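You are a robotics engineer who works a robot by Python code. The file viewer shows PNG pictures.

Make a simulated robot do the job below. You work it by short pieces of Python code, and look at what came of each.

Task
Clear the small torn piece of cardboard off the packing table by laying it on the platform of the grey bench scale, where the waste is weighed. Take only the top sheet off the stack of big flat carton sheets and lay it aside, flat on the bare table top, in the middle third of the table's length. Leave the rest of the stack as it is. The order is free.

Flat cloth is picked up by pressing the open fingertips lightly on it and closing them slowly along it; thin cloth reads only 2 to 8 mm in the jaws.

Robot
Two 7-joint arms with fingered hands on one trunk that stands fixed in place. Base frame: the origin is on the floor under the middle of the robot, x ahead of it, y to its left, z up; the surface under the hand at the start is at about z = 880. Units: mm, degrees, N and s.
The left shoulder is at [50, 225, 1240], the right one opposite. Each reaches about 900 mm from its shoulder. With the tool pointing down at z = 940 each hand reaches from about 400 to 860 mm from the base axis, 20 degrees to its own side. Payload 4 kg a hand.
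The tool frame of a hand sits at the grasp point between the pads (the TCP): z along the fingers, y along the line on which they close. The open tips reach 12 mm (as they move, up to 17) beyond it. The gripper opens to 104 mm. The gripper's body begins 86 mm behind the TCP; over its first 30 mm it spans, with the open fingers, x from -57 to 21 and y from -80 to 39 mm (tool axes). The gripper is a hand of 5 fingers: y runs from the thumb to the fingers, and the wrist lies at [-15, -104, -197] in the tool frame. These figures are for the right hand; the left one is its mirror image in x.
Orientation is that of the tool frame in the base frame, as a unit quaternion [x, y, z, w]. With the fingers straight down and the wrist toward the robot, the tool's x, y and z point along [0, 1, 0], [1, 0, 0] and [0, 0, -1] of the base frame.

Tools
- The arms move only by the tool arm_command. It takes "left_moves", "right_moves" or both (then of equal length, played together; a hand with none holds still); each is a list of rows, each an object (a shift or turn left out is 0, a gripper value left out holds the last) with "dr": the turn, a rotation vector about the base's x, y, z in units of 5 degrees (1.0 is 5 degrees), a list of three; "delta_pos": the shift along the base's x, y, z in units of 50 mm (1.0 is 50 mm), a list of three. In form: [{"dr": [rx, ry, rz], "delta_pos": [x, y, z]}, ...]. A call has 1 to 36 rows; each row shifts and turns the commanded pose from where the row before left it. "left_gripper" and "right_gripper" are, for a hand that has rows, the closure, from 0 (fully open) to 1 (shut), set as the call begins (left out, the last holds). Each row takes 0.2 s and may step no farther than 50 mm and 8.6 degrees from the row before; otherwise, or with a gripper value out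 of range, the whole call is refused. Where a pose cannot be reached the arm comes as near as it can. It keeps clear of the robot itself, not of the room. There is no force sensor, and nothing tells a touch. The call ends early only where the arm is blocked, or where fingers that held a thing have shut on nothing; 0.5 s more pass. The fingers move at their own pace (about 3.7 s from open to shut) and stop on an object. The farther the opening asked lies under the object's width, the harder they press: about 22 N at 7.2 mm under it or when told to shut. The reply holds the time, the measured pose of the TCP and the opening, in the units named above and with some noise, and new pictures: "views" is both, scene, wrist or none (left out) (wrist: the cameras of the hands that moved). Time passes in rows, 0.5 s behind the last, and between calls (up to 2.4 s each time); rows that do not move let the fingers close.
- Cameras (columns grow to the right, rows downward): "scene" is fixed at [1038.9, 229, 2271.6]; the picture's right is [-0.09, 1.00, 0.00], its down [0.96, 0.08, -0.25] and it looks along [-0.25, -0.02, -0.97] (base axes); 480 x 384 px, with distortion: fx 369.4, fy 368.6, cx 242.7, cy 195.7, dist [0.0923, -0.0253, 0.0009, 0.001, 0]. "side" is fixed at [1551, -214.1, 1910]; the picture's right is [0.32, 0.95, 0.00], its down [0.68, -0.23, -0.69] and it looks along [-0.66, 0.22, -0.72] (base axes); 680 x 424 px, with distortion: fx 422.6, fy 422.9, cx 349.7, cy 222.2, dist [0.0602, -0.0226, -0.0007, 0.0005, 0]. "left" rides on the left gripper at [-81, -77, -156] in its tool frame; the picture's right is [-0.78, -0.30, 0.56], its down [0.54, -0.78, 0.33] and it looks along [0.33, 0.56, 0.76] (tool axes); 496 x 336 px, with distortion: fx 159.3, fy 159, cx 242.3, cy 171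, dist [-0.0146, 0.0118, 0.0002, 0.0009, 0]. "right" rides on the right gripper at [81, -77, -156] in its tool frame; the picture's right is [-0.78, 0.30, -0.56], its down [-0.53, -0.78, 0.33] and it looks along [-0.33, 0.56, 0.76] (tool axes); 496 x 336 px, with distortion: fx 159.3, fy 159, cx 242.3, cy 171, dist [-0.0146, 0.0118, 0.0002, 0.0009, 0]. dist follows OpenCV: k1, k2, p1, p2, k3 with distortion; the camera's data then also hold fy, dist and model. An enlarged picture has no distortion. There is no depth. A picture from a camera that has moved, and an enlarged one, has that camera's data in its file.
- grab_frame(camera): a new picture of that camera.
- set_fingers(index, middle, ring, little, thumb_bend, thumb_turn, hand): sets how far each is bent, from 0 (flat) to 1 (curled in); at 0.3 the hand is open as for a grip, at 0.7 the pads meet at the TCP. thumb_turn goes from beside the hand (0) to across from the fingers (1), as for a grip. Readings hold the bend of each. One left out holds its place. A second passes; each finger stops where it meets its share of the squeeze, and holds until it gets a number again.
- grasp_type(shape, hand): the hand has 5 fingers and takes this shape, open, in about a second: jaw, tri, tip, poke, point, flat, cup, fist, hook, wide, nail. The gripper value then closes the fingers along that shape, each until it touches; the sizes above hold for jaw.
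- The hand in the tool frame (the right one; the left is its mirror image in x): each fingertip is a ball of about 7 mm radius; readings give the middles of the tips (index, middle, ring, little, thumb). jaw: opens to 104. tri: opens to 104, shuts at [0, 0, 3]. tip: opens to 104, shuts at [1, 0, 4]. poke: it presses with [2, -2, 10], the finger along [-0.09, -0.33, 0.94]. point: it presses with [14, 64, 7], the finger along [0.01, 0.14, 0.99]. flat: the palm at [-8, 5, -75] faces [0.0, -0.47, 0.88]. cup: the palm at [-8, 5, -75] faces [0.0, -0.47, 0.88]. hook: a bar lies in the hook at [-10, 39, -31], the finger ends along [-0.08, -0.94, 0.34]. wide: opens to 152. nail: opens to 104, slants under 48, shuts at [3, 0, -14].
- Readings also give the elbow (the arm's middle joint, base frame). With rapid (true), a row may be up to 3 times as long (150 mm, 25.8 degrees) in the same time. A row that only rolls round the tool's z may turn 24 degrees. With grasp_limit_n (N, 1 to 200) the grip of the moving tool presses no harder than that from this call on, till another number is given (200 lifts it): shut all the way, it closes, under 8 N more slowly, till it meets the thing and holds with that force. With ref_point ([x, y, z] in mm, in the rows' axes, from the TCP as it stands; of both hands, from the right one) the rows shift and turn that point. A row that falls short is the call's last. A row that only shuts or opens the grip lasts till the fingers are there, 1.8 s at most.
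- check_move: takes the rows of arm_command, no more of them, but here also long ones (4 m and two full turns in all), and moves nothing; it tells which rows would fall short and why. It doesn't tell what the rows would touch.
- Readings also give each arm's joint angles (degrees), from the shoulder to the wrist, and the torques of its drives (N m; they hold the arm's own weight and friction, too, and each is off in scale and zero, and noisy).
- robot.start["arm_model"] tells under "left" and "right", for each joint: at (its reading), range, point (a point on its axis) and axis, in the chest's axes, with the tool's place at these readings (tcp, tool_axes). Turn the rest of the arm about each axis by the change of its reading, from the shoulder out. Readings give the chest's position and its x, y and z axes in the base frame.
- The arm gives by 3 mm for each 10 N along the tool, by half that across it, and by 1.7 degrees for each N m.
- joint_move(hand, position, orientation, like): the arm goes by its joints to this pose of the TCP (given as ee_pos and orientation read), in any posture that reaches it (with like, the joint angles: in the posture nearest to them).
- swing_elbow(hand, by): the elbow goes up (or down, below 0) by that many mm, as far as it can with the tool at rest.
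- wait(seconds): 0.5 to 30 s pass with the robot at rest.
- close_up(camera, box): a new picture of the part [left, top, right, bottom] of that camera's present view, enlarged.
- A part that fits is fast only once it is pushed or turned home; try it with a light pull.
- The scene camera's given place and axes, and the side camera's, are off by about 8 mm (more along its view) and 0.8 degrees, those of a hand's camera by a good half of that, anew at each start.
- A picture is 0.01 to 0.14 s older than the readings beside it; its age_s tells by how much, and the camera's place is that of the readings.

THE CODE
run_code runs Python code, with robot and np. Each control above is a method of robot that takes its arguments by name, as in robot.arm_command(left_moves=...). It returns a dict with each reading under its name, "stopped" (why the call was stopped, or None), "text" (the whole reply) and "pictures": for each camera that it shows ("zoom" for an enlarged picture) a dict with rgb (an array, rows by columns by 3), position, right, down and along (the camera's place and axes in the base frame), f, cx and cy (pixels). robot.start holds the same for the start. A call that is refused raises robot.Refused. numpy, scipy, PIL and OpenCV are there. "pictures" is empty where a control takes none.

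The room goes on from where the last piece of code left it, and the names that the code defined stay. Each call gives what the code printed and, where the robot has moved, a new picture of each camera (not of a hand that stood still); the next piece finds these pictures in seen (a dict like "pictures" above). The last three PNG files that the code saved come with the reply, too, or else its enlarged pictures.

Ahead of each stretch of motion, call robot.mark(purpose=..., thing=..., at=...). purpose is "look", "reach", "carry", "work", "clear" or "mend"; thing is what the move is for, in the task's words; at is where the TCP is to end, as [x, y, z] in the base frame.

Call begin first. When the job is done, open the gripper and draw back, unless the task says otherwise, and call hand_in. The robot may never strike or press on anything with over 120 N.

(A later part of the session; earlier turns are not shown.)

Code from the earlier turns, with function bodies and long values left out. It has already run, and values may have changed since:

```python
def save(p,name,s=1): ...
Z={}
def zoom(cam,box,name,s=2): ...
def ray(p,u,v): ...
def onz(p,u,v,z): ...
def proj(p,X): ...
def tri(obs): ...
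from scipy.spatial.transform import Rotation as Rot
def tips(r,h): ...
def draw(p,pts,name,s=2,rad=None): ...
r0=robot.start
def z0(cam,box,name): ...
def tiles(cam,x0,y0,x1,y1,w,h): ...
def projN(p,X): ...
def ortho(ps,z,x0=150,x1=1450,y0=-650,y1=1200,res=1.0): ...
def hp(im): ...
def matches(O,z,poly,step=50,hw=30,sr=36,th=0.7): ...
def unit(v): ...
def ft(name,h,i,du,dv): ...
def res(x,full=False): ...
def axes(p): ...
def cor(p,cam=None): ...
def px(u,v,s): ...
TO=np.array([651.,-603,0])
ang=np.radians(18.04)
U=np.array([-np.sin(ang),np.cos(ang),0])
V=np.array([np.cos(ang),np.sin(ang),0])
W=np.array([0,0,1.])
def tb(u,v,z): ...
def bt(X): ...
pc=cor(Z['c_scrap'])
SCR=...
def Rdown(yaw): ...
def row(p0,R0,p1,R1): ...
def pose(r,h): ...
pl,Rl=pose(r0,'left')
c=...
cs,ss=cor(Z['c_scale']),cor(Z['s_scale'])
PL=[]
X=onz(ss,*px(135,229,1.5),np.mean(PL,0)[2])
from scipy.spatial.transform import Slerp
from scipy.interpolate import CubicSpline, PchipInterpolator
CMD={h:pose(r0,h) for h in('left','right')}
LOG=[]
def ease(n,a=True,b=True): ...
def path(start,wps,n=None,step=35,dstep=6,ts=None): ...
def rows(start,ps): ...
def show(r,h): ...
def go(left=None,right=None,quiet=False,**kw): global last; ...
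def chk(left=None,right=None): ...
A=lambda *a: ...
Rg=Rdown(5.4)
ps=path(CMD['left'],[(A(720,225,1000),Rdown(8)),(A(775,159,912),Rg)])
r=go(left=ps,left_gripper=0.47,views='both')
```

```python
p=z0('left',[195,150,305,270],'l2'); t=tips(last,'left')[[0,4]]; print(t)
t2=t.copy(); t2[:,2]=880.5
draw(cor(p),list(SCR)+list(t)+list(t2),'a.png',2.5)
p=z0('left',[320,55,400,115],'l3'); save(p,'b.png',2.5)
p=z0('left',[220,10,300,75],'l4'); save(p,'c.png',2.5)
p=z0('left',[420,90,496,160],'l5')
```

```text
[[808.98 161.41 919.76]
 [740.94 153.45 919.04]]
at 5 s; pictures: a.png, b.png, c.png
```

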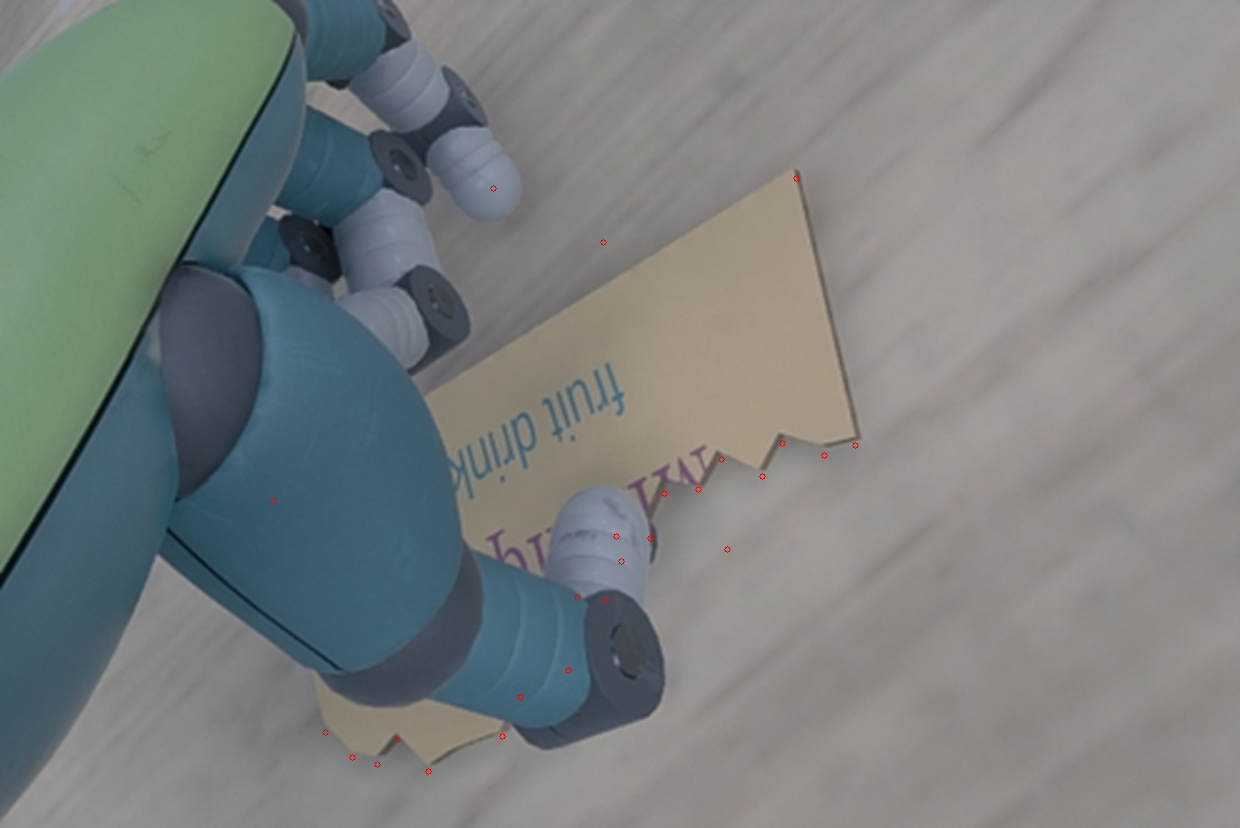

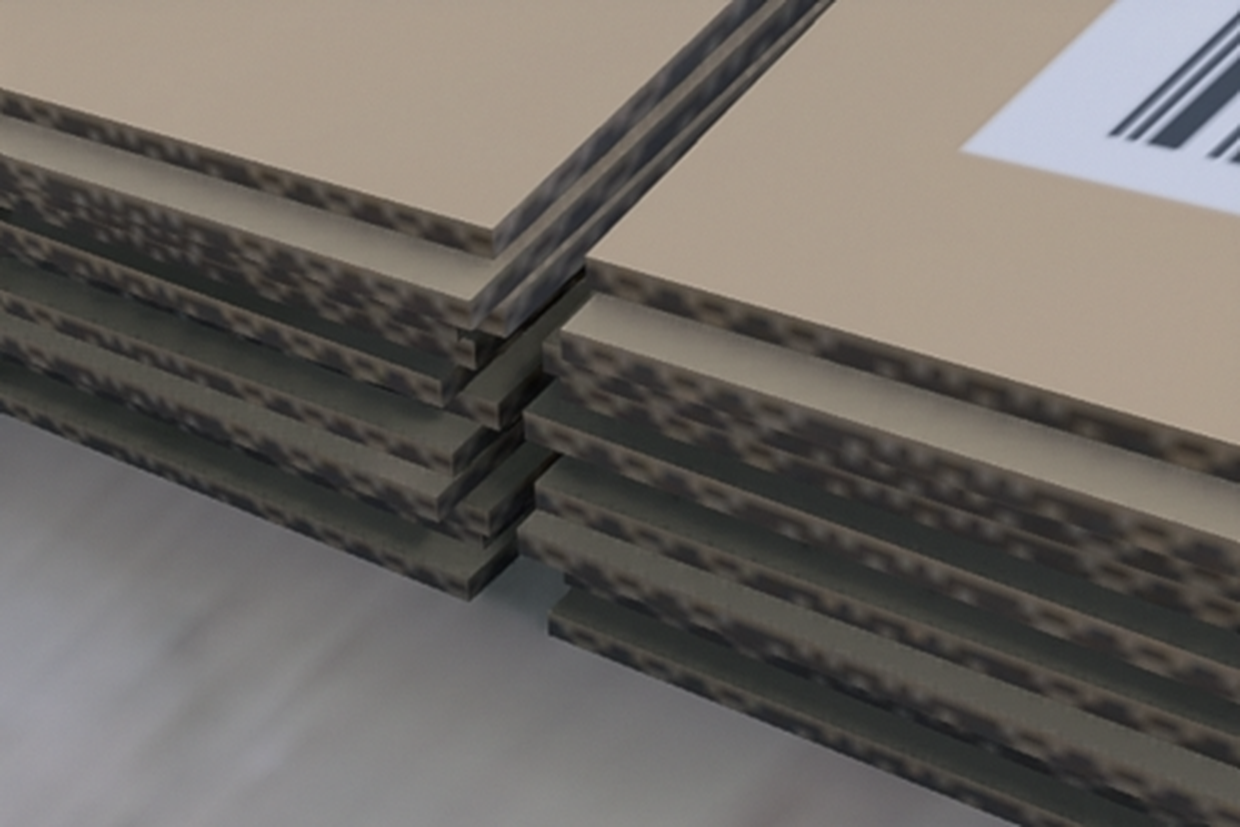

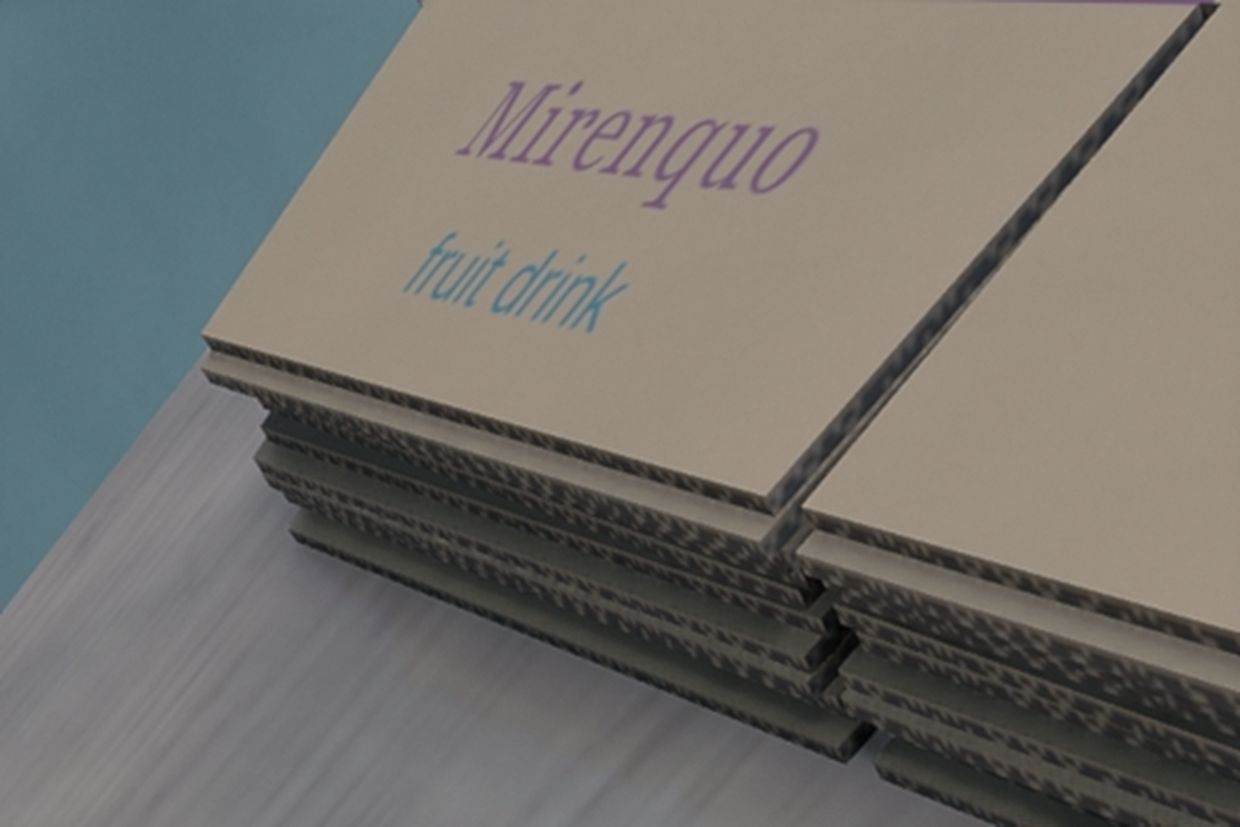

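```python
def line(h,p1,R1=None,n=3):
    return path(CMD[h],[(p1,CMD[h][1] if R1 is None else R1)],n=n)
r=go(left=line('left',A(775,160,886),n=4))
t=tips(last,'left')[[0,4]]; print(t)
t2=t.copy(); t2[:,2]=880.5
p=z0('left',[200,155,290,255],'l2')
draw(cor(p),list(SCR)+list(t)+list(t2),'a.png',2.5)
p=z0('side',[335,210,448,280],'s2'); draw(cor(p),list(SCR)+list(t)+list(t2),'b.png',2)
```

```text
left pos [776.  159.  884.2] err [ 1.  -1.  -1.8] rot err [ 0.16  0.01 -0.05] open 55.0 bend [0.54, 0.93, 0.95, 0.96, 0.38, 1.0]
  tips [[0.4, 33.9, -8.6], [8.4, -2.2, -47.7], [24.5, -6.9, -54.9], [36.4, -7.8, -61.9], [-0.8, -34.6, -8.0]]
  q [61.8, 11.6, -50.3, 45.2, 27.9, -59.3, 33.7] tau [14.8, -0.44, 4.08, 2.58, -0.39, 0.4, 0.11] elbow [360.5, 278.9, 1086.4]
[[809.72 162.54 892.81]
 [741.63 154.95 892.19]]
at 6 s; pictures: scene, left, side, a.png, b.png
```

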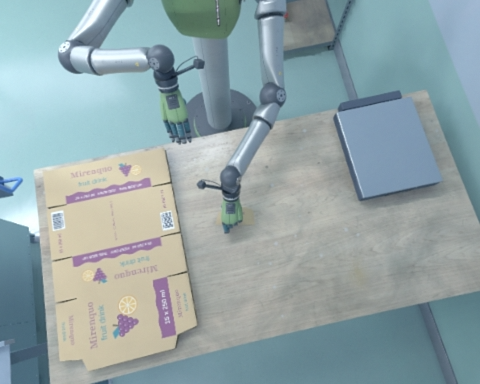

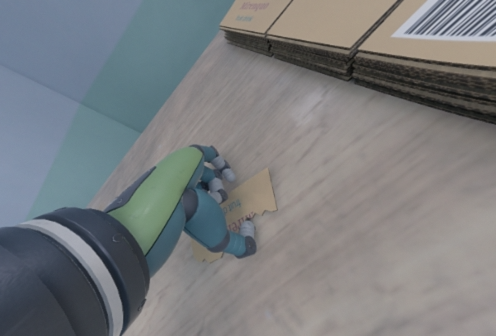

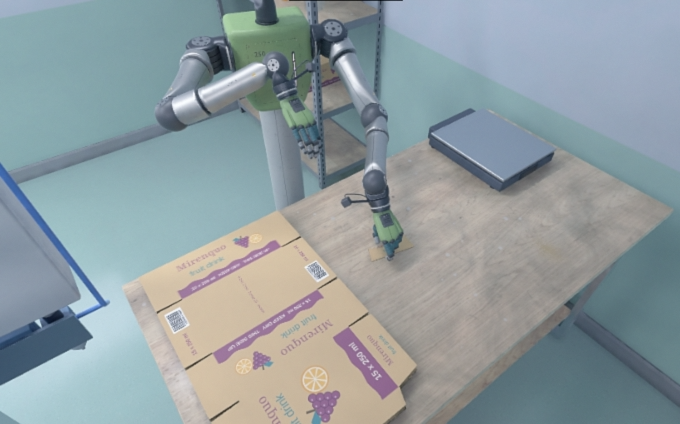

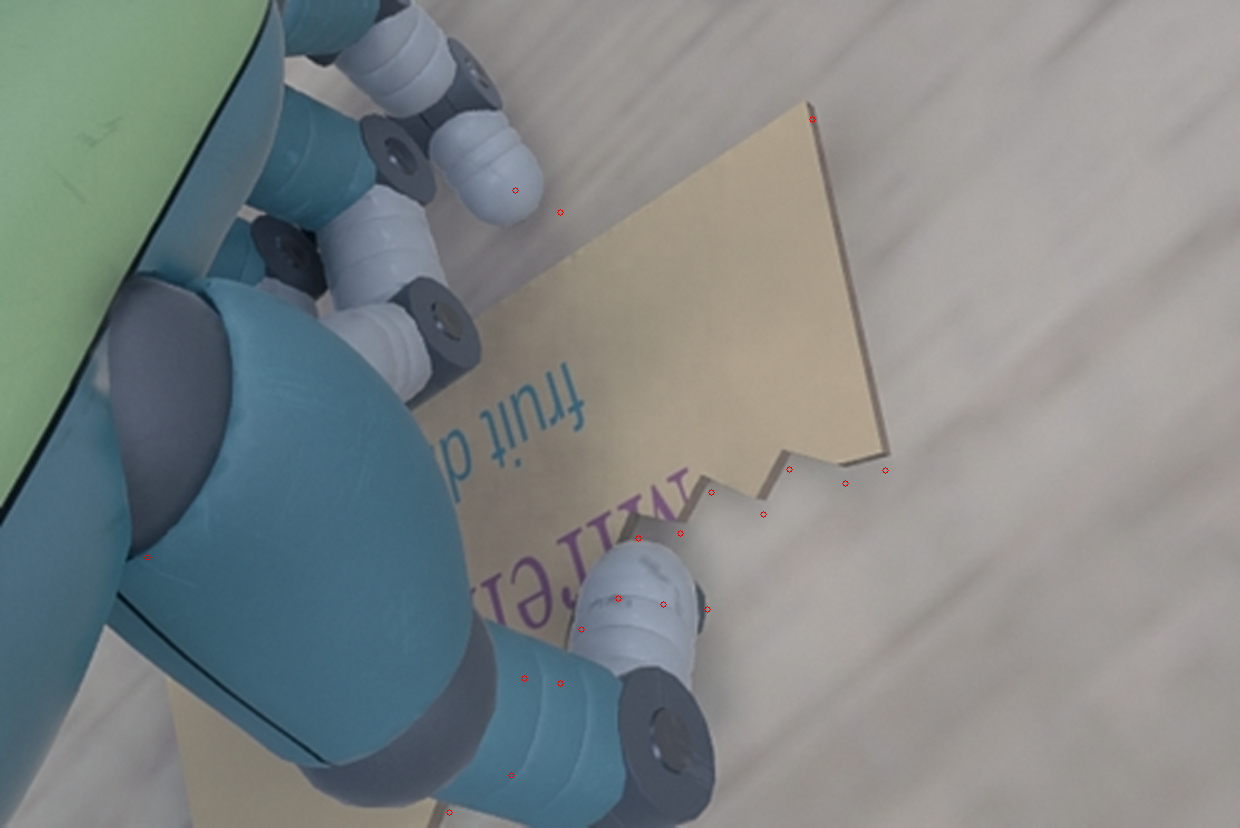

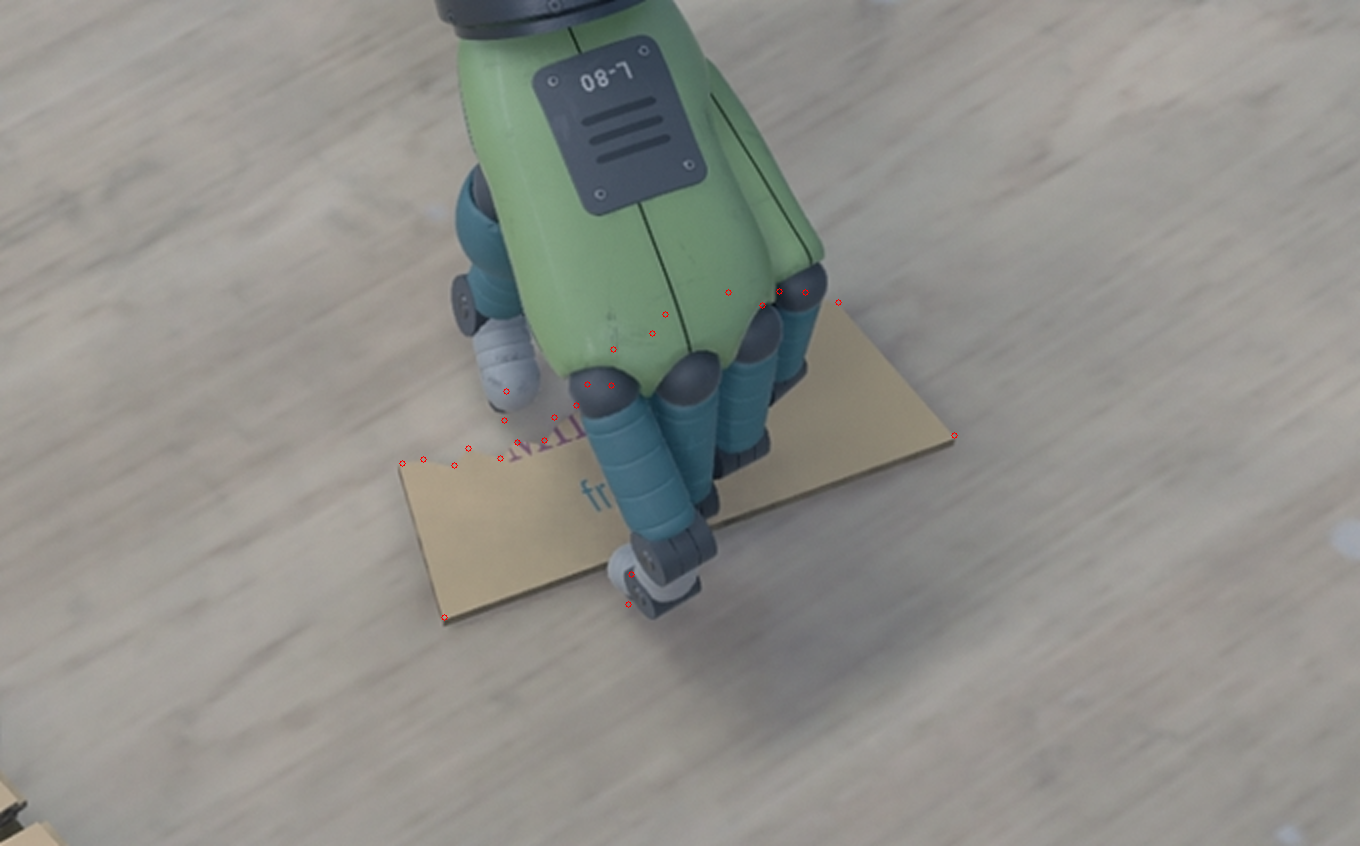

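```python
def fk(h,q):
    m=robot.start['arm_model'][h]; P=np.array(m['point'],float); Ax=np.array(m['axis'],float); tcp=np.array(m['tcp'],float); Rt=np.array(m['tool_axes'],float).T
    for i in range(7):
        R=Rot.from_rotvec(Ax[i]/np.linalg.norm(Ax[i])*np.radians(q[i]-m['at'][i])).as_matrix()
        P[i+1:]=(P[i+1:]-P[i])@R.T+P[i]; Ax[i+1:]=Ax[i+1:]@R.T; tcp=R@(tcp-P[i])+P[i]; Rt=R@Rt
    o=A(0.3,0,1240); return P+o,Ax,tcp+o,Rt
def jac(h,q,pt=None):
    P,Ax,tcp,Rt=fk(h,q); pt=tcp if pt is None else pt
    return np.cross(Ax,(pt-P)/1000)
def force(r,rb,h,pt=None):
    J=jac(h,r[h+'_joint angles'],pt); d=np.array(r[h+'_joint torques'])-np.array(rb[h+'_joint torques'])
    w=1/A(.3,.3,.2,.2,.06,.06,.05)
    return -np.linalg.lstsq(J*w[:,None],d*w,rcond=None)[0]
rb=last; print(fk('left',last['left_joint angles'])[2])
r=go(left=line('left',A(775.3,160.5,881),n=2)); print(force(r,rb,'left'), tips(r,'left')[[0,4]])
```

```text
[776.11 159.67 884.11]
left pos [776.9 159.9 879.9] err [ 1.6 -0.6 -1.1] rot err [ 0.08 -0.08 -0.05] open 54.8 bend [0.54, 0.93, 0.95, 0.96, 0.38, 1.0]
  tips [[0.4, 33.9, -8.6], [8.4, -2.2, -47.7], [24.5, -6.9, -54.9], [36.4, -7.8, -61.9], [-0.8, -34.6, -8.0]]
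  q [61.6, 11.5, -50.3, 44.7, 27.8, -58.6, 33.6] tau [14.72, -0.8, 3.78, 1.91, -0.32, 0.28, 0.02] elbow [359.2, 277.3, 1086.2]
[ 0.29 -0.03  0.7 ] [[810.6  163.45 888.55]
 [742.51 155.86 887.85]]
at 7 s; pictures: scene, left, side
```

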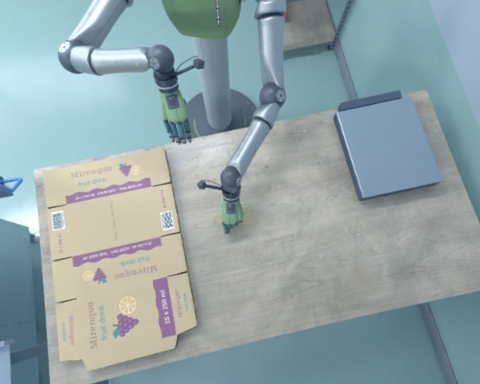

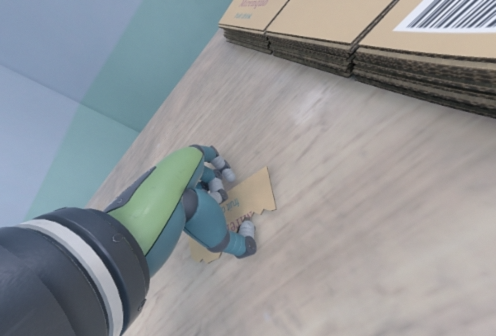

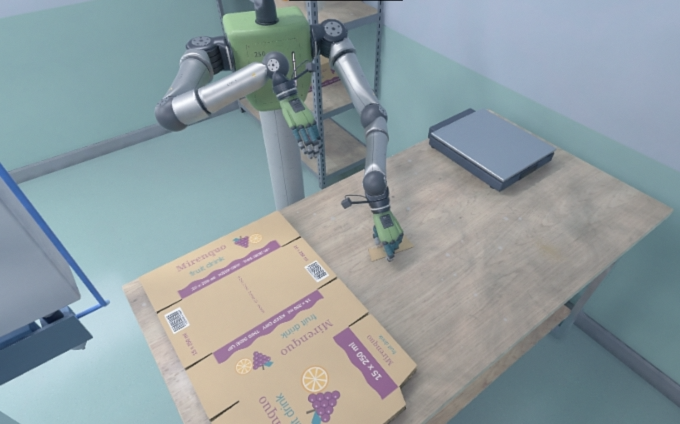

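```python
r=go(left=line('left',A(775.3,160.5,878.5),n=1)); print(force(r,rb,'left'), tips(r,'left')[[0,4]])
p=z0('left',[200,155,290,255],'l2'); save(p,'a.png',2)
```

```text
left pos [777.2 159.7 879.4] err [ 1.9 -0.8  0.9] rot err [ 0.08 -0.08 -0.05] open 54.5 bend [0.54, 0.93, 0.95, 0.96, 0.38, 1.0]
  tips [[0.4, 33.9, -8.6], [8.4, -2.2, -47.7], [24.5, -6.9, -54.9], [36.4, -7.8, -61.9], [0.4, -35.3, -10.2]]
  q [61.6, 11.3, -50.2, 44.4, 27.9, -58.5, 33.5] tau [13.36, -0.94, 3.36, 1.35, -0.22, 0.14, -0.01] elbow [361.9, 279.8, 1087.5]
[0.13 0.17 2.74] [[810.9  163.25 888.05]
 [742.   156.79 889.55]]
at 7 s; pictures: scene, side, a.png
```

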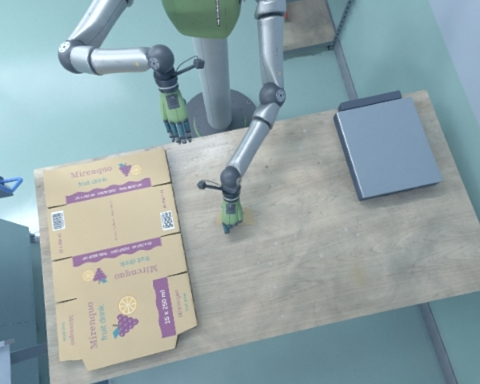

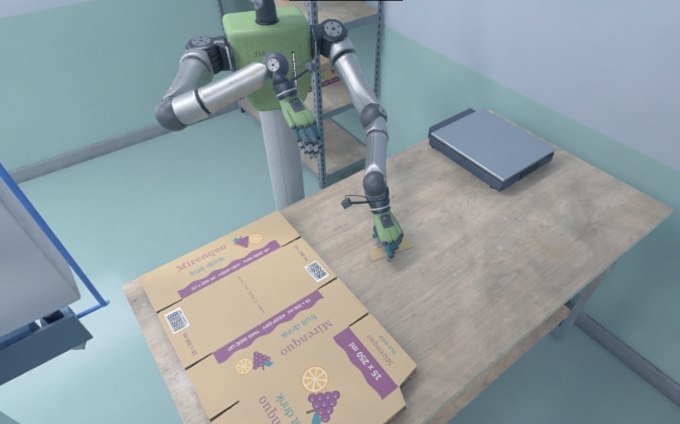

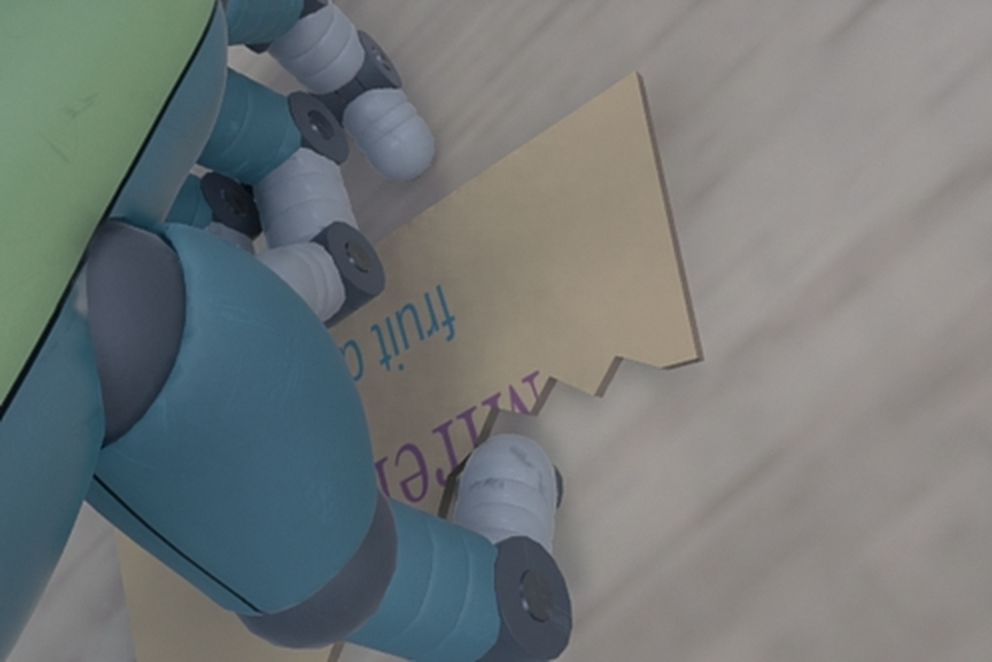

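```python
q=(A(775.3,160.5,876.3),Rg)
r=go(left=[(A(775.3,160.5,877.3),Rg)]+[q]*7,left_gripper=1.0,grasp_limit_n=5); print(force(r,rb,'left'), tips(r,'left')[[0,4]])
p=z0('left',[200,155,290,255],'l2'); save(p,'a.png',2)
p=z0('side',[335,210,448,280],'s2'); save(p,'b.png',1.5)
```

```text
left pos [776.5 158.7 874.5] err [ 1.2 -1.8 -1.8] rot err [ 0.08 -0.08 -0.05] open 39.5 bend [0.65, 0.99, 1.0, 1.0, 0.43, 1.0]
  tips [[-2.6, 27.4, -12.9], [9.1, -3.0, -56.5], [25.1, -5.8, -62.7], [36.0, -7.4, -67.4], [-2.1, -28.7, -13.2]]
  q [61.4, 11.1, -50.3, 43.9, 27.6, -57.9, 33.6] tau [14.4, -0.69, 3.9, 2.51, -0.33, 0.32, 0.05] elbow [360.3, 276.8, 1085.8]
[0.38 0.15 0.39] [[804.01 158.65 887.44]
 [748.1  153.91 887.65]]
at 9 s; pictures: scene, left, side, a.png, b.png
```

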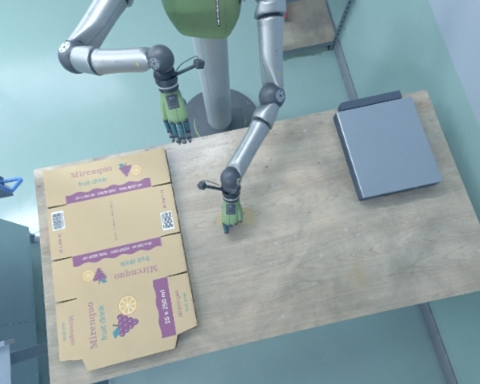

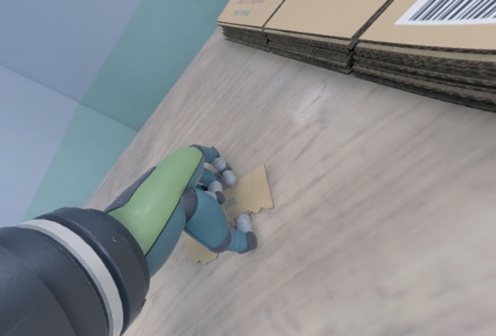

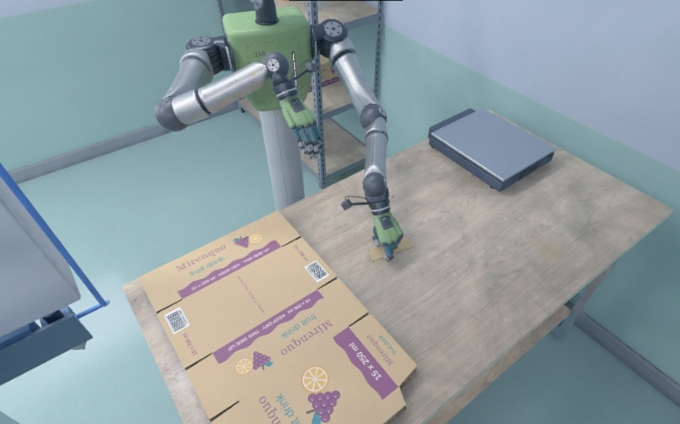

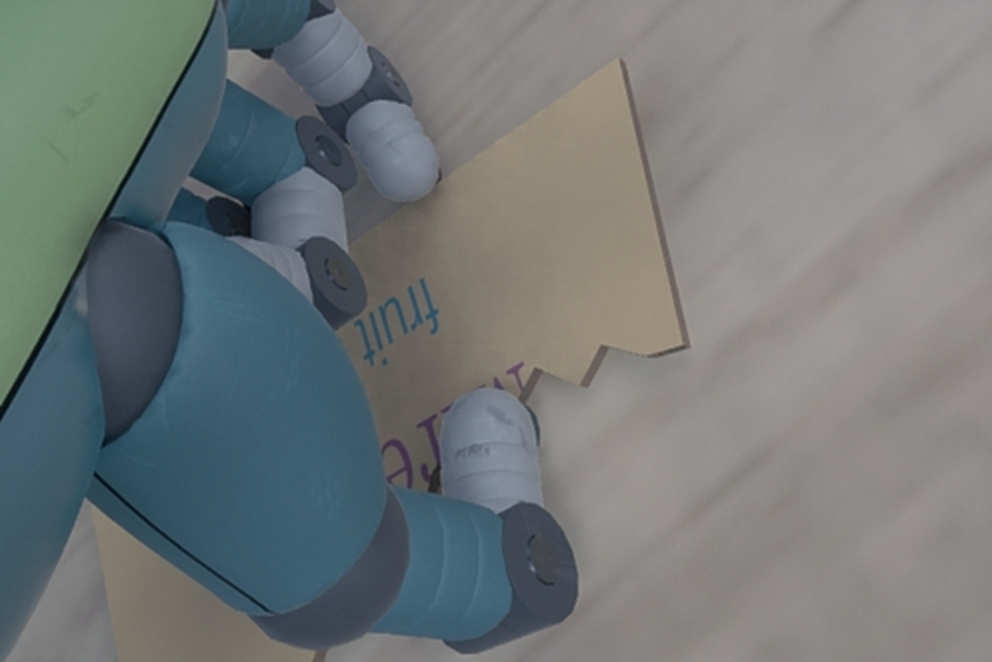

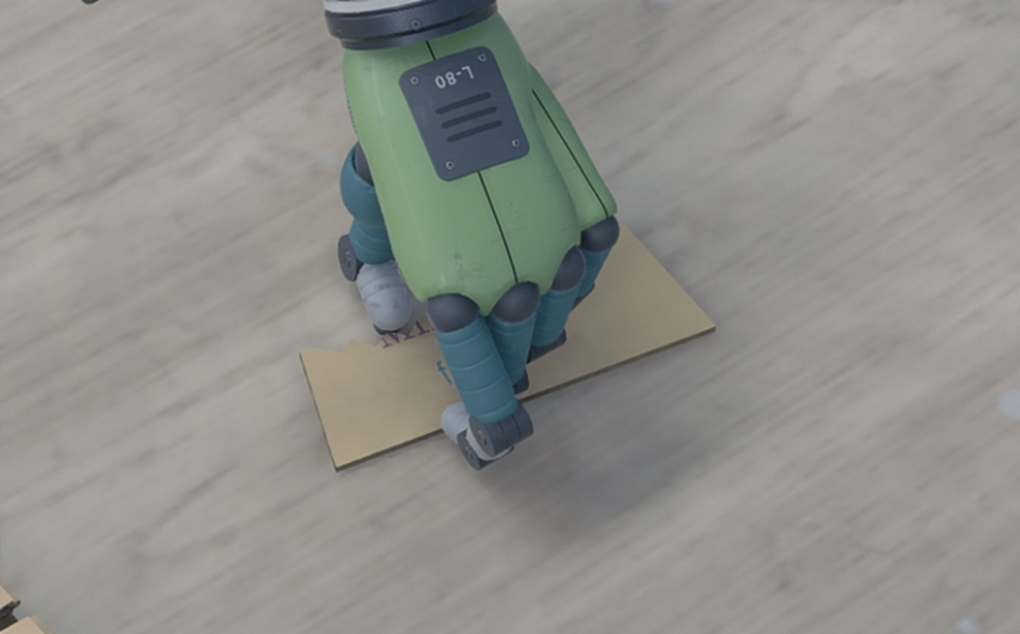

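```python
robot.mark(purpose='carry',thing='small torn piece of cardboard',at=[490,695,943])
r=go(left=[(A(775.3,160.5,z),Rg) for z in (881,889,897,905)]); print(force(r,rb,'left'), tips(r,'left')[[0,4]])
p=z0('left',[200,155,290,255],'l2'); save(p,'a.png',2)
p=z0('side',[335,210,448,280],'s2'); save(p,'b.png',1.5)
```

```text
left pos [776.  159.4 902.9] err [ 0.7 -1.1 -2.1] rot err [ 0.08 -0.08 -0.05] open 39.4 bend [0.65, 0.99, 1.0, 1.0, 0.43, 1.0]
  tips [[-2.6, 27.4, -12.9], [9.4, -2.7, -57.2], [25.1, -5.8, -62.7], [35.9, -5.5, -69.0], [-1.2, -28.5, -14.0]]
  q [62.5, 12.3, -49.5, 47.6, 28.1, -61.8, 33.6] tau [15.1, -0.72, 4.15, 2.26, -0.26, 0.3, 0.01] elbow [359.6, 282.9, 1093.3]
[ 0.87  0.07 -0.3 ] [[803.51 159.35 915.84]
 [747.72 155.53 916.86]]
at 11 s; pictures: scene, left, side, a.png, b.png
```

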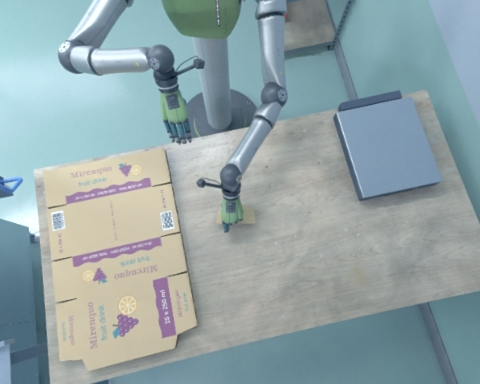

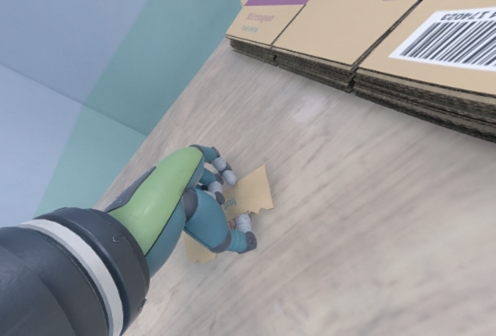

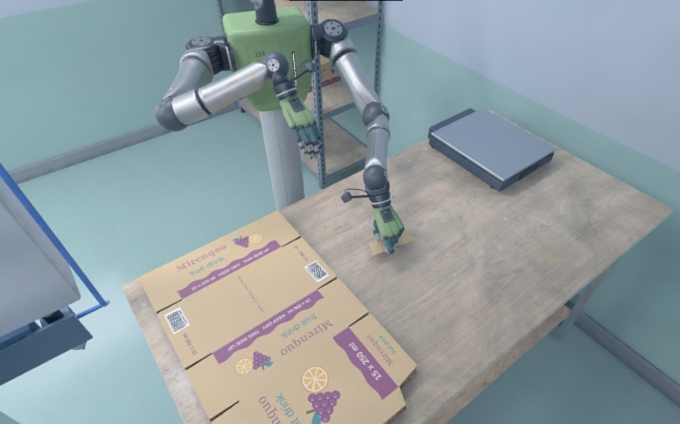

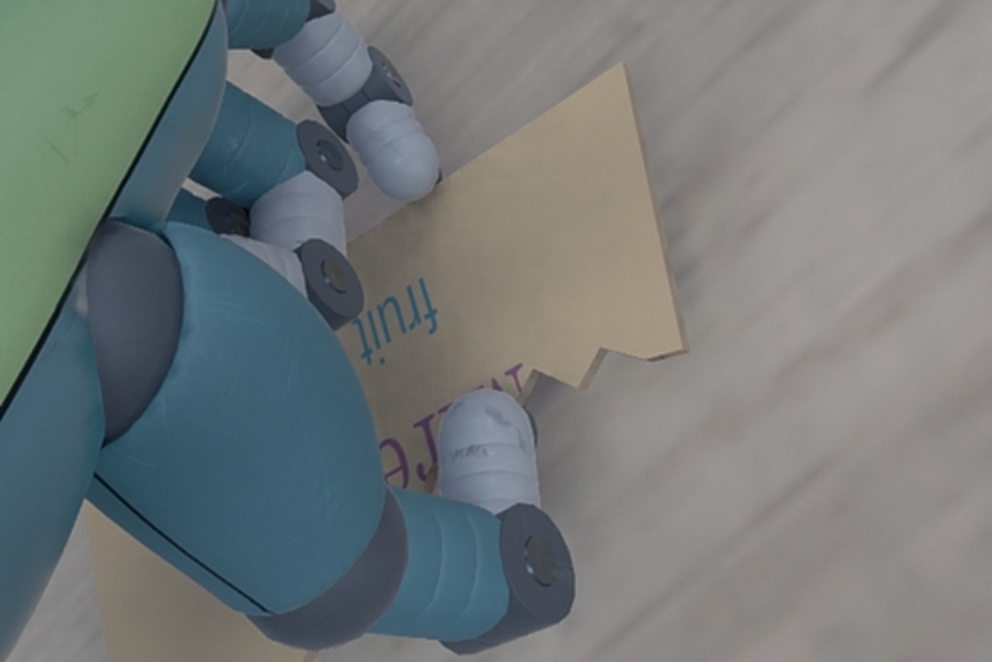

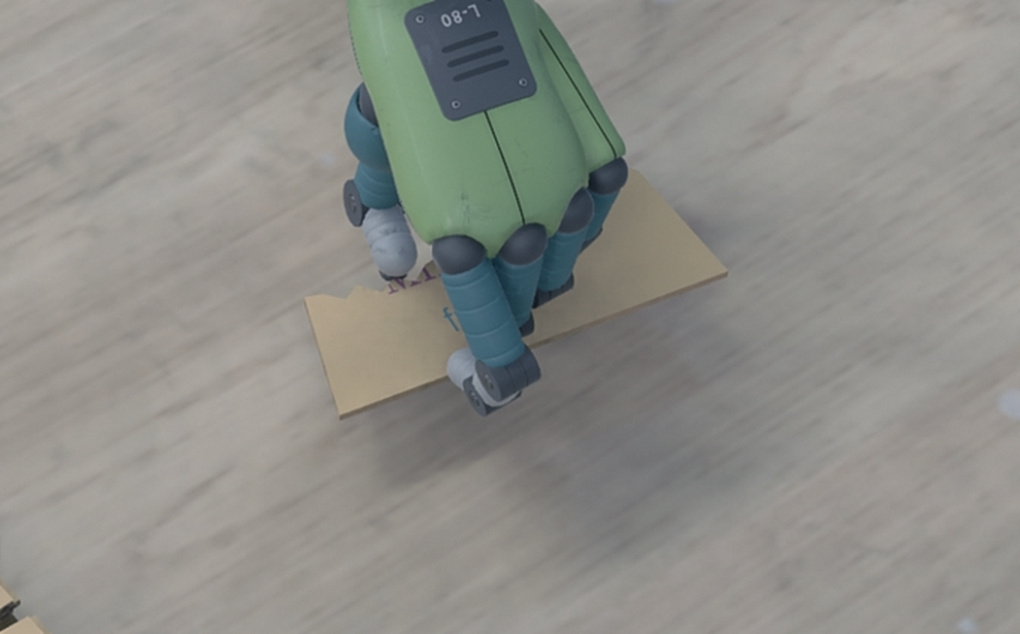

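```python
Rs_=Rdown(18)
robot.mark(purpose='carry',thing='small torn piece of cardboard',at=[462,698,944])
ps=path(CMD['left'],[(A(755,205,960),Rdown(7)),(A(620,450,1005),Rdown(13)),(A(480,675,985),Rs_),(A(462,698,953),Rs_)],step=32)
print(len(ps),chk(left=ps))
r=go(left=ps); rb=r
p=z0('left',[170,140,290,280],'l2'); save(p,'a.png',2)
p=z0('side',[435,110,555,185],'s2'); save(p,'b.png',1.5)
```

```text
25 every row is in reach
left fingertips at the last pose, as now bent (base frame): [[489.0, 704.0, 964.0], [457.0, 705.0, 1008.0], [449.0, 719.0, 1014.0], [446.0, 729.0, 1020.0], [436.0, 687.0, 965.0]]
STOPPED stopped in row 7 (left hand): the held thing left the tool; the commanded pose is now the measured one clock: 12.2
left_ee_pos: [730.7, 252.6, 974.8]
left_orientation: [0.652, 0.758, 0.001, -0.001]
left_opening: 23.1
left_shape: nail
left_bend: [0.72, 0.93, 0.95, 0.96, 0.5, 1.0]
left_fingertips: [[-3.1, 16.3, -14.3], [9.5, -4.7, -47.0], [24.5, -7.2, -55.9], [36.8, -8.0, -62.3], [-2.1, -20.5, -15.4]]
left_joint angles: [60.2, 28.3, -45.1, 70.0, 33.4, -74.9, 34.5]
left_joint torques: [13.29, 1.61, 6.03, 2.01, -0.43, 0.34, 0.06]
left_elbow: [332.1, 375.7, 1096.8]
right_ee_pos: [529.5, 0.1, 1163.7]
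right_orientation: [0.583, 0.812, 0.001, 0.0]
right_opening: 103.5
right_shape: jaw
right_bend: [0.3, 0.3, 0.3, 0.3, 0.3, 0.97]
right_fingertips: [[6.2, 58.0, 2.8], [-11.4, 59.1, 3.8], [-27.7, 58.5, 0.4], [-43.5, 57.5, -18.9], [1.0, -58.6, 2.1]]
right_joint angles: [87.6, 23.5, -66.4, 106.2, 61.4, -93.6, 56.7]
right_joint torques: [18.13, -1.26, 6.36, 1.11, -0.6, 0.65, 0.09]
right_elbow: [378.3, -348.0, 1235.5]
left joints allow a turn about the tool's z of: [80.0, -80.0]
chest position: [0.6, -0.2, 1239.0]
chest axes: [[1.0, -0.0001, -0.0001], [0.0001, 1.0, 0.0002], [0.0001, -0.0002, 1.0]]
stopped in row 7 (left hand): the held thing left the tool; the commanded pose is now the measured one
left pos [730.7 252.6 974.8] err [0. 0. 0.] rot err [0. 0. 0.] open 23.1 bend [0.72, 0.93, 0.95, 0.96, 0.5, 1.0]
  tips [[-3.1, 16.3, -14.3], [9.5, -4.7, -47.0], [24.5, -7.2, -55.9], [36.8, -8.0, -62.3], [-2.1, -20.5, -15.4]]
  q [60.2, 28.3, -45.1, 70.0, 33.4, -74.9, 34.5] tau [13.29, 1.61, 6.03, 2.01, -0.43, 0.34, 0.06] elbow [332.1, 375.7, 1096.8]
at 13 s; pictures: scene, left, side, a.png, b.png
```

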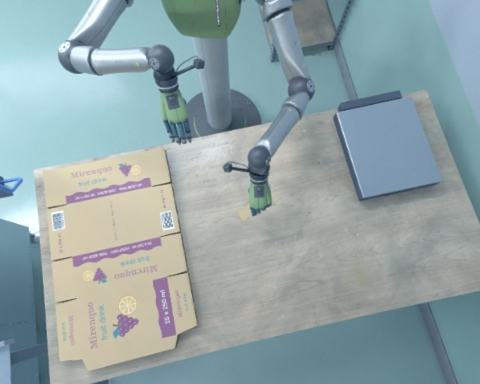

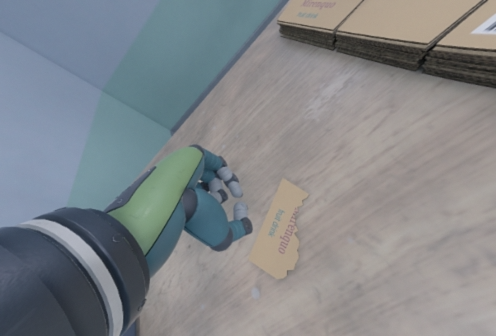

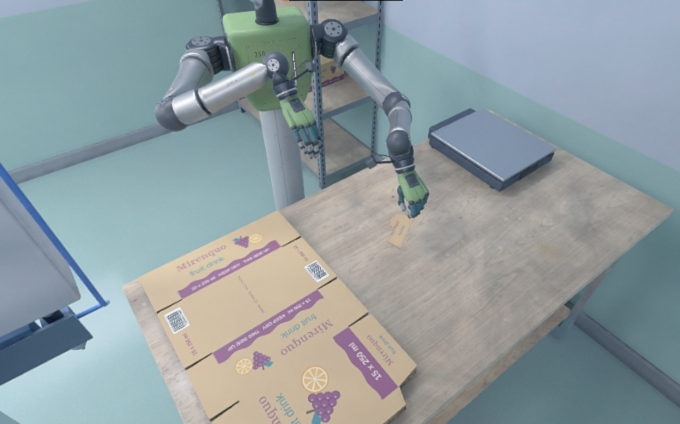

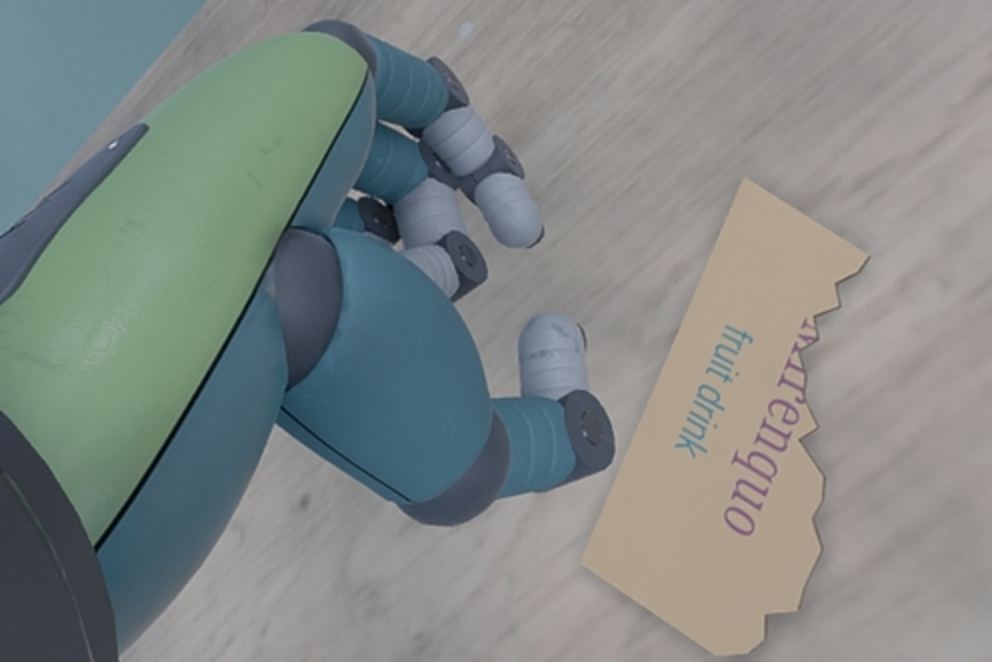

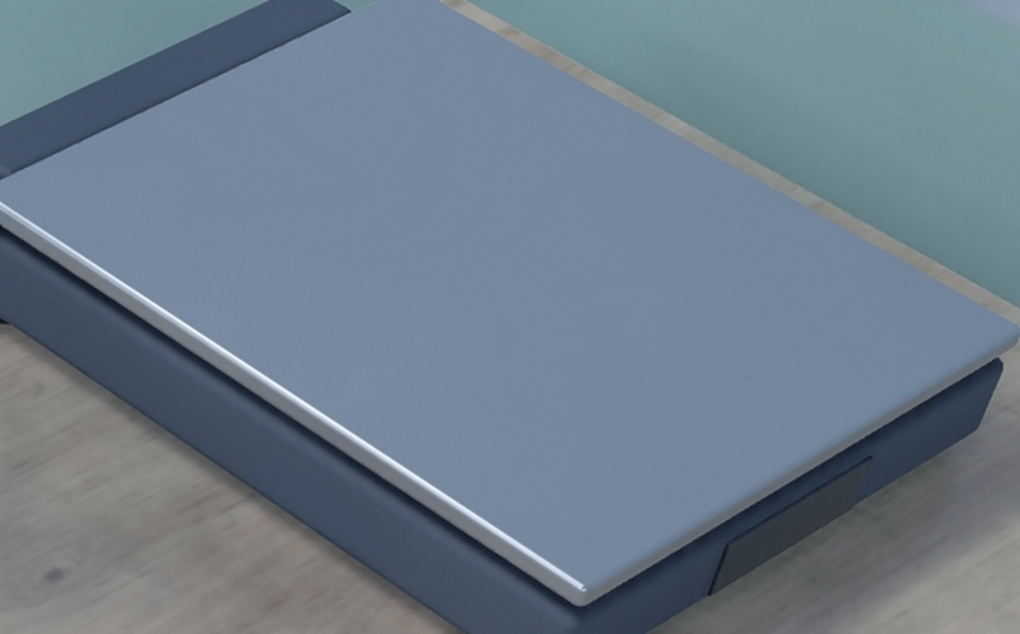

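```python
pc=cor(Z['l2'])
a,b,c=[onz(pc,*px(u,v,2),883.2) for u,v in((744,178),(582,562),(868,256))]
print(a,b,c,np.linalg.norm(a-b))
e0=unit(SCR[-1]-SCR[0]); n0=np.cross(W,e0)
ST=np.stack([(SCR-SCR[0])@e0,(SCR-SCR[0])@n0],1)
x,y=ST.T; x1,y1=np.roll(x,-1),np.roll(y,-1); cr=x*y1-x1*y; COM=A(((x+x1)*cr).sum(),((y+y1)*cr).sum())/(3*cr.sum()); print('com',COM)
def scrap_pts(a,b,st=None):
    e=unit(b-a); n=np.cross(W,e); o=(a+b)/2-e*ST[-1,0]/2; st=ST if st is None else np.array(st,float)
    return o+st[:,:1]*e+st[:,1:]*n
P1=scrap_pts(a,b); e=unit(a-b); print('yaw',np.degrees(np.arctan2(e[1],e[0])), bt(scrap_pts(a,b,[COM])))
p=z0('side',[345,190,458,260],'s2'); draw(cor(p),P1,'a.png',1.5)
p=z0('scene',[215,175,295,239],'c2'); draw(cor(p),P1,'b.png',2)
def Rt(yaw,al,roll=0):
    a=np.radians(yaw); f=A(np.cos(a),np.sin(a),0); al=np.radians(al)
    z=f*np.cos(al)-W*np.sin(al); y=f*np.sin(al)+W*np.cos(al)
    return Rot.from_rotvec(f*np.radians(roll)).as_matrix()@np.array([np.cross(y,z),y,z]).T
m=scrap_pts(a,b,[(73,21)])[0]; print(m)
for u in(800,900):
  for yw in (75,90,105):
    print(u,yw,chk(left=[(A(m[0],m[1],895),Rt(-45,90)),(tb(u,35,895),Rt(18,90)),(tb(u,-60,895),Rt(10,25)),(tb(u,-22,882),Rt(10,25)),(tb(u,-22,990),Rt(10,25)),(tb(1165,200,1000),Rt(yw,28)),(tb(1165,200,950),Rt(yw,28))]).split('\n')[0])
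```

```text
[781.84 219.37 883.2 ] [671.4  319.23 883.2 ] [738.62 189.59 883.2 ] 148.8922777929844
com [81.67 28.19]
yaw -42.118046062988384 [[797.98 314.14 883.2 ]]
[713.83 252.55 883.2 ]
800 75 every row is in reach
800 90 every row is in reach
800 105 every row is in reach
900 75 every row is in reach
900 90 every row is in reach
900 105 every row is in reach
at 13 s; pictures: scene, side, a.png, b.png
```

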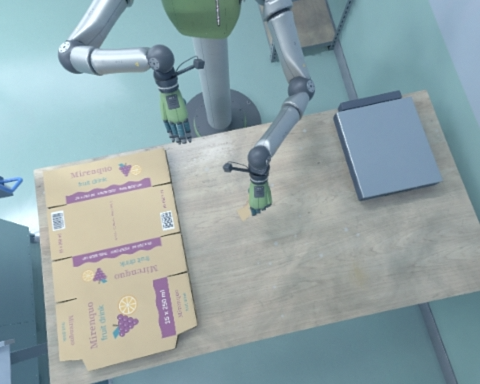

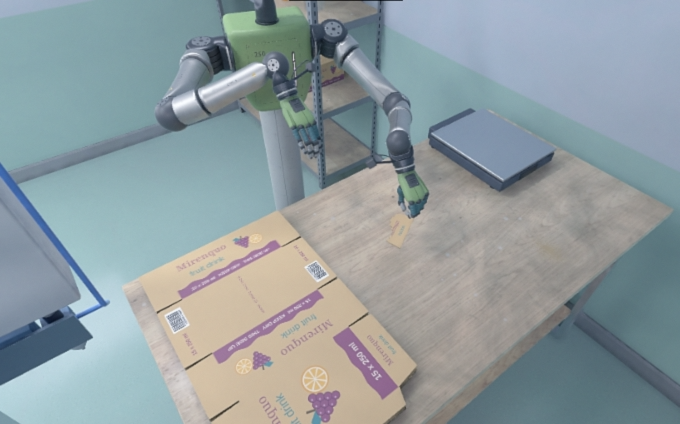

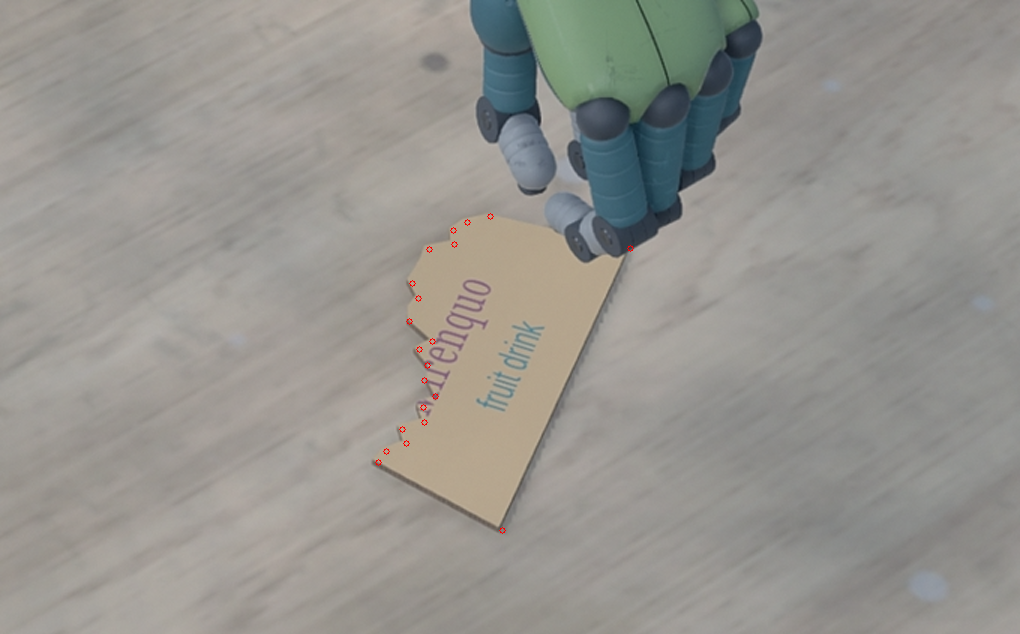

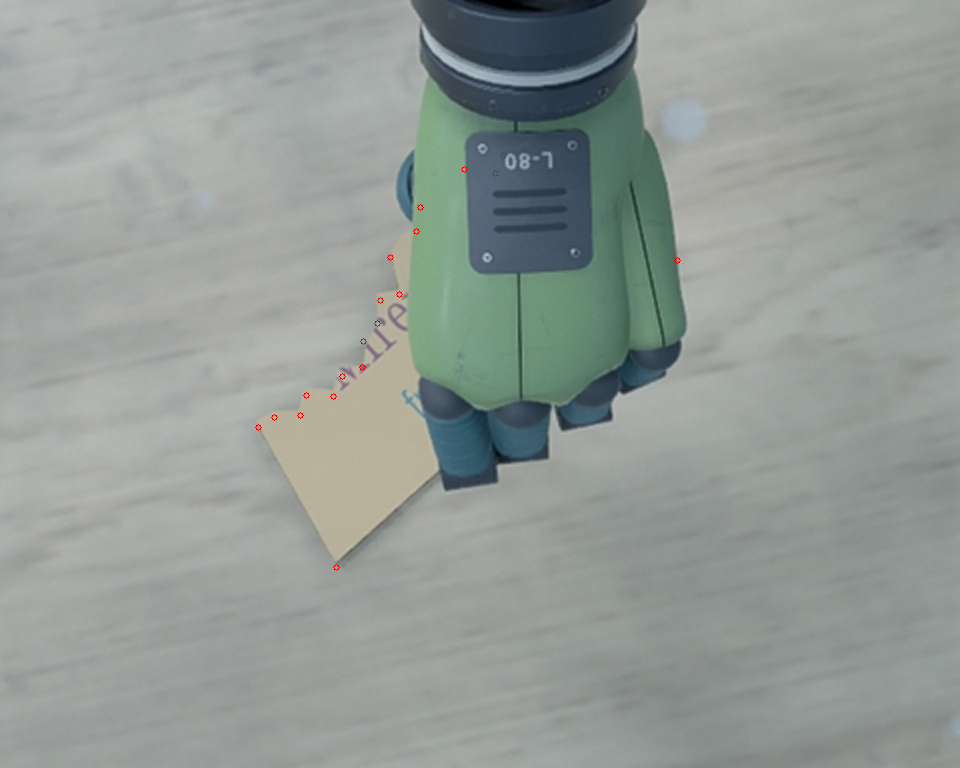

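```python
m=scrap_pts(a,b,[(76,22)])[0]+A(-1,-1,0)
robot.mark(purpose='mend',thing='small torn piece of cardboard',at=[float(m[0]),float(m[1]),893])
r=robot.grasp_type(shape='tri',hand='left'); last=r; show(r,'left')
Rp=Rt(-42,90.5)
r=go(left=path(CMD['left'],[(A(m[0],m[1],903),Rp)],dstep=7),left_gripper=0.08); rb=r
t=tips(r,'left')[[0,1,4]]; print(t); t2=t.copy(); t2[:,2]=883
p=z0('left',[190,140,310,280],'l2'); draw(cor(p),list(t)+list(t2),'a.png',2.5)
p=z0('side',[345,190,458,260],'s2'); draw(cor(p),list(t)+list(t2),'b.png',1.5)
```

```text
left pos [730.7 252.6 974.7] err [ 0.   0.  -0.1] rot err [0. 0. 0.] open 96.7 bend [0.32, 0.33, 0.95, 0.96, 0.33, 0.98]
  tips [[-7.8, 56.5, 3.2], [9.1, 56.4, 3.3], [24.5, -7.2, -55.9], [36.8, -8.0, -62.3], [-1.3, -55.6, 2.8]]
  q [60.2, 28.2, -45.1, 70.0, 33.3, -74.9, 34.6] tau [13.78, 1.06, 5.9, 2.12, -0.37, 0.36, 0.08] elbow [332.1, 375.7, 1096.8]
left pos [710.6 251.7 905. ] err [ 0.66 -1.12  2.  ] rot err [-0.01  0.02 -0.1 ] open 94.7 bend [0.33, 0.33, 0.95, 0.96, 0.33, 0.97]
  tips [[-8.3, 55.9, 4.2], [9.1, 55.1, 4.0], [24.7, -7.1, -55.1], [36.8, -8.0, -62.3], [-0.4, -55.4, 2.7]]
  q [56.9, 29.4, -42.0, 56.0, 69.0, -64.5, -33.5] tau [13.35, 1.4, 5.06, 2.37, 0.21, 0.38, 0.09] elbow [317.7, 384.1, 1080.7]
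[[746.48 208.09 900.3 ]
 [757.56 221.54 900.5 ]
 [669.21 288.56 902.8 ]]
at 17 s; pictures: scene, left, side, a.png, b.png
```

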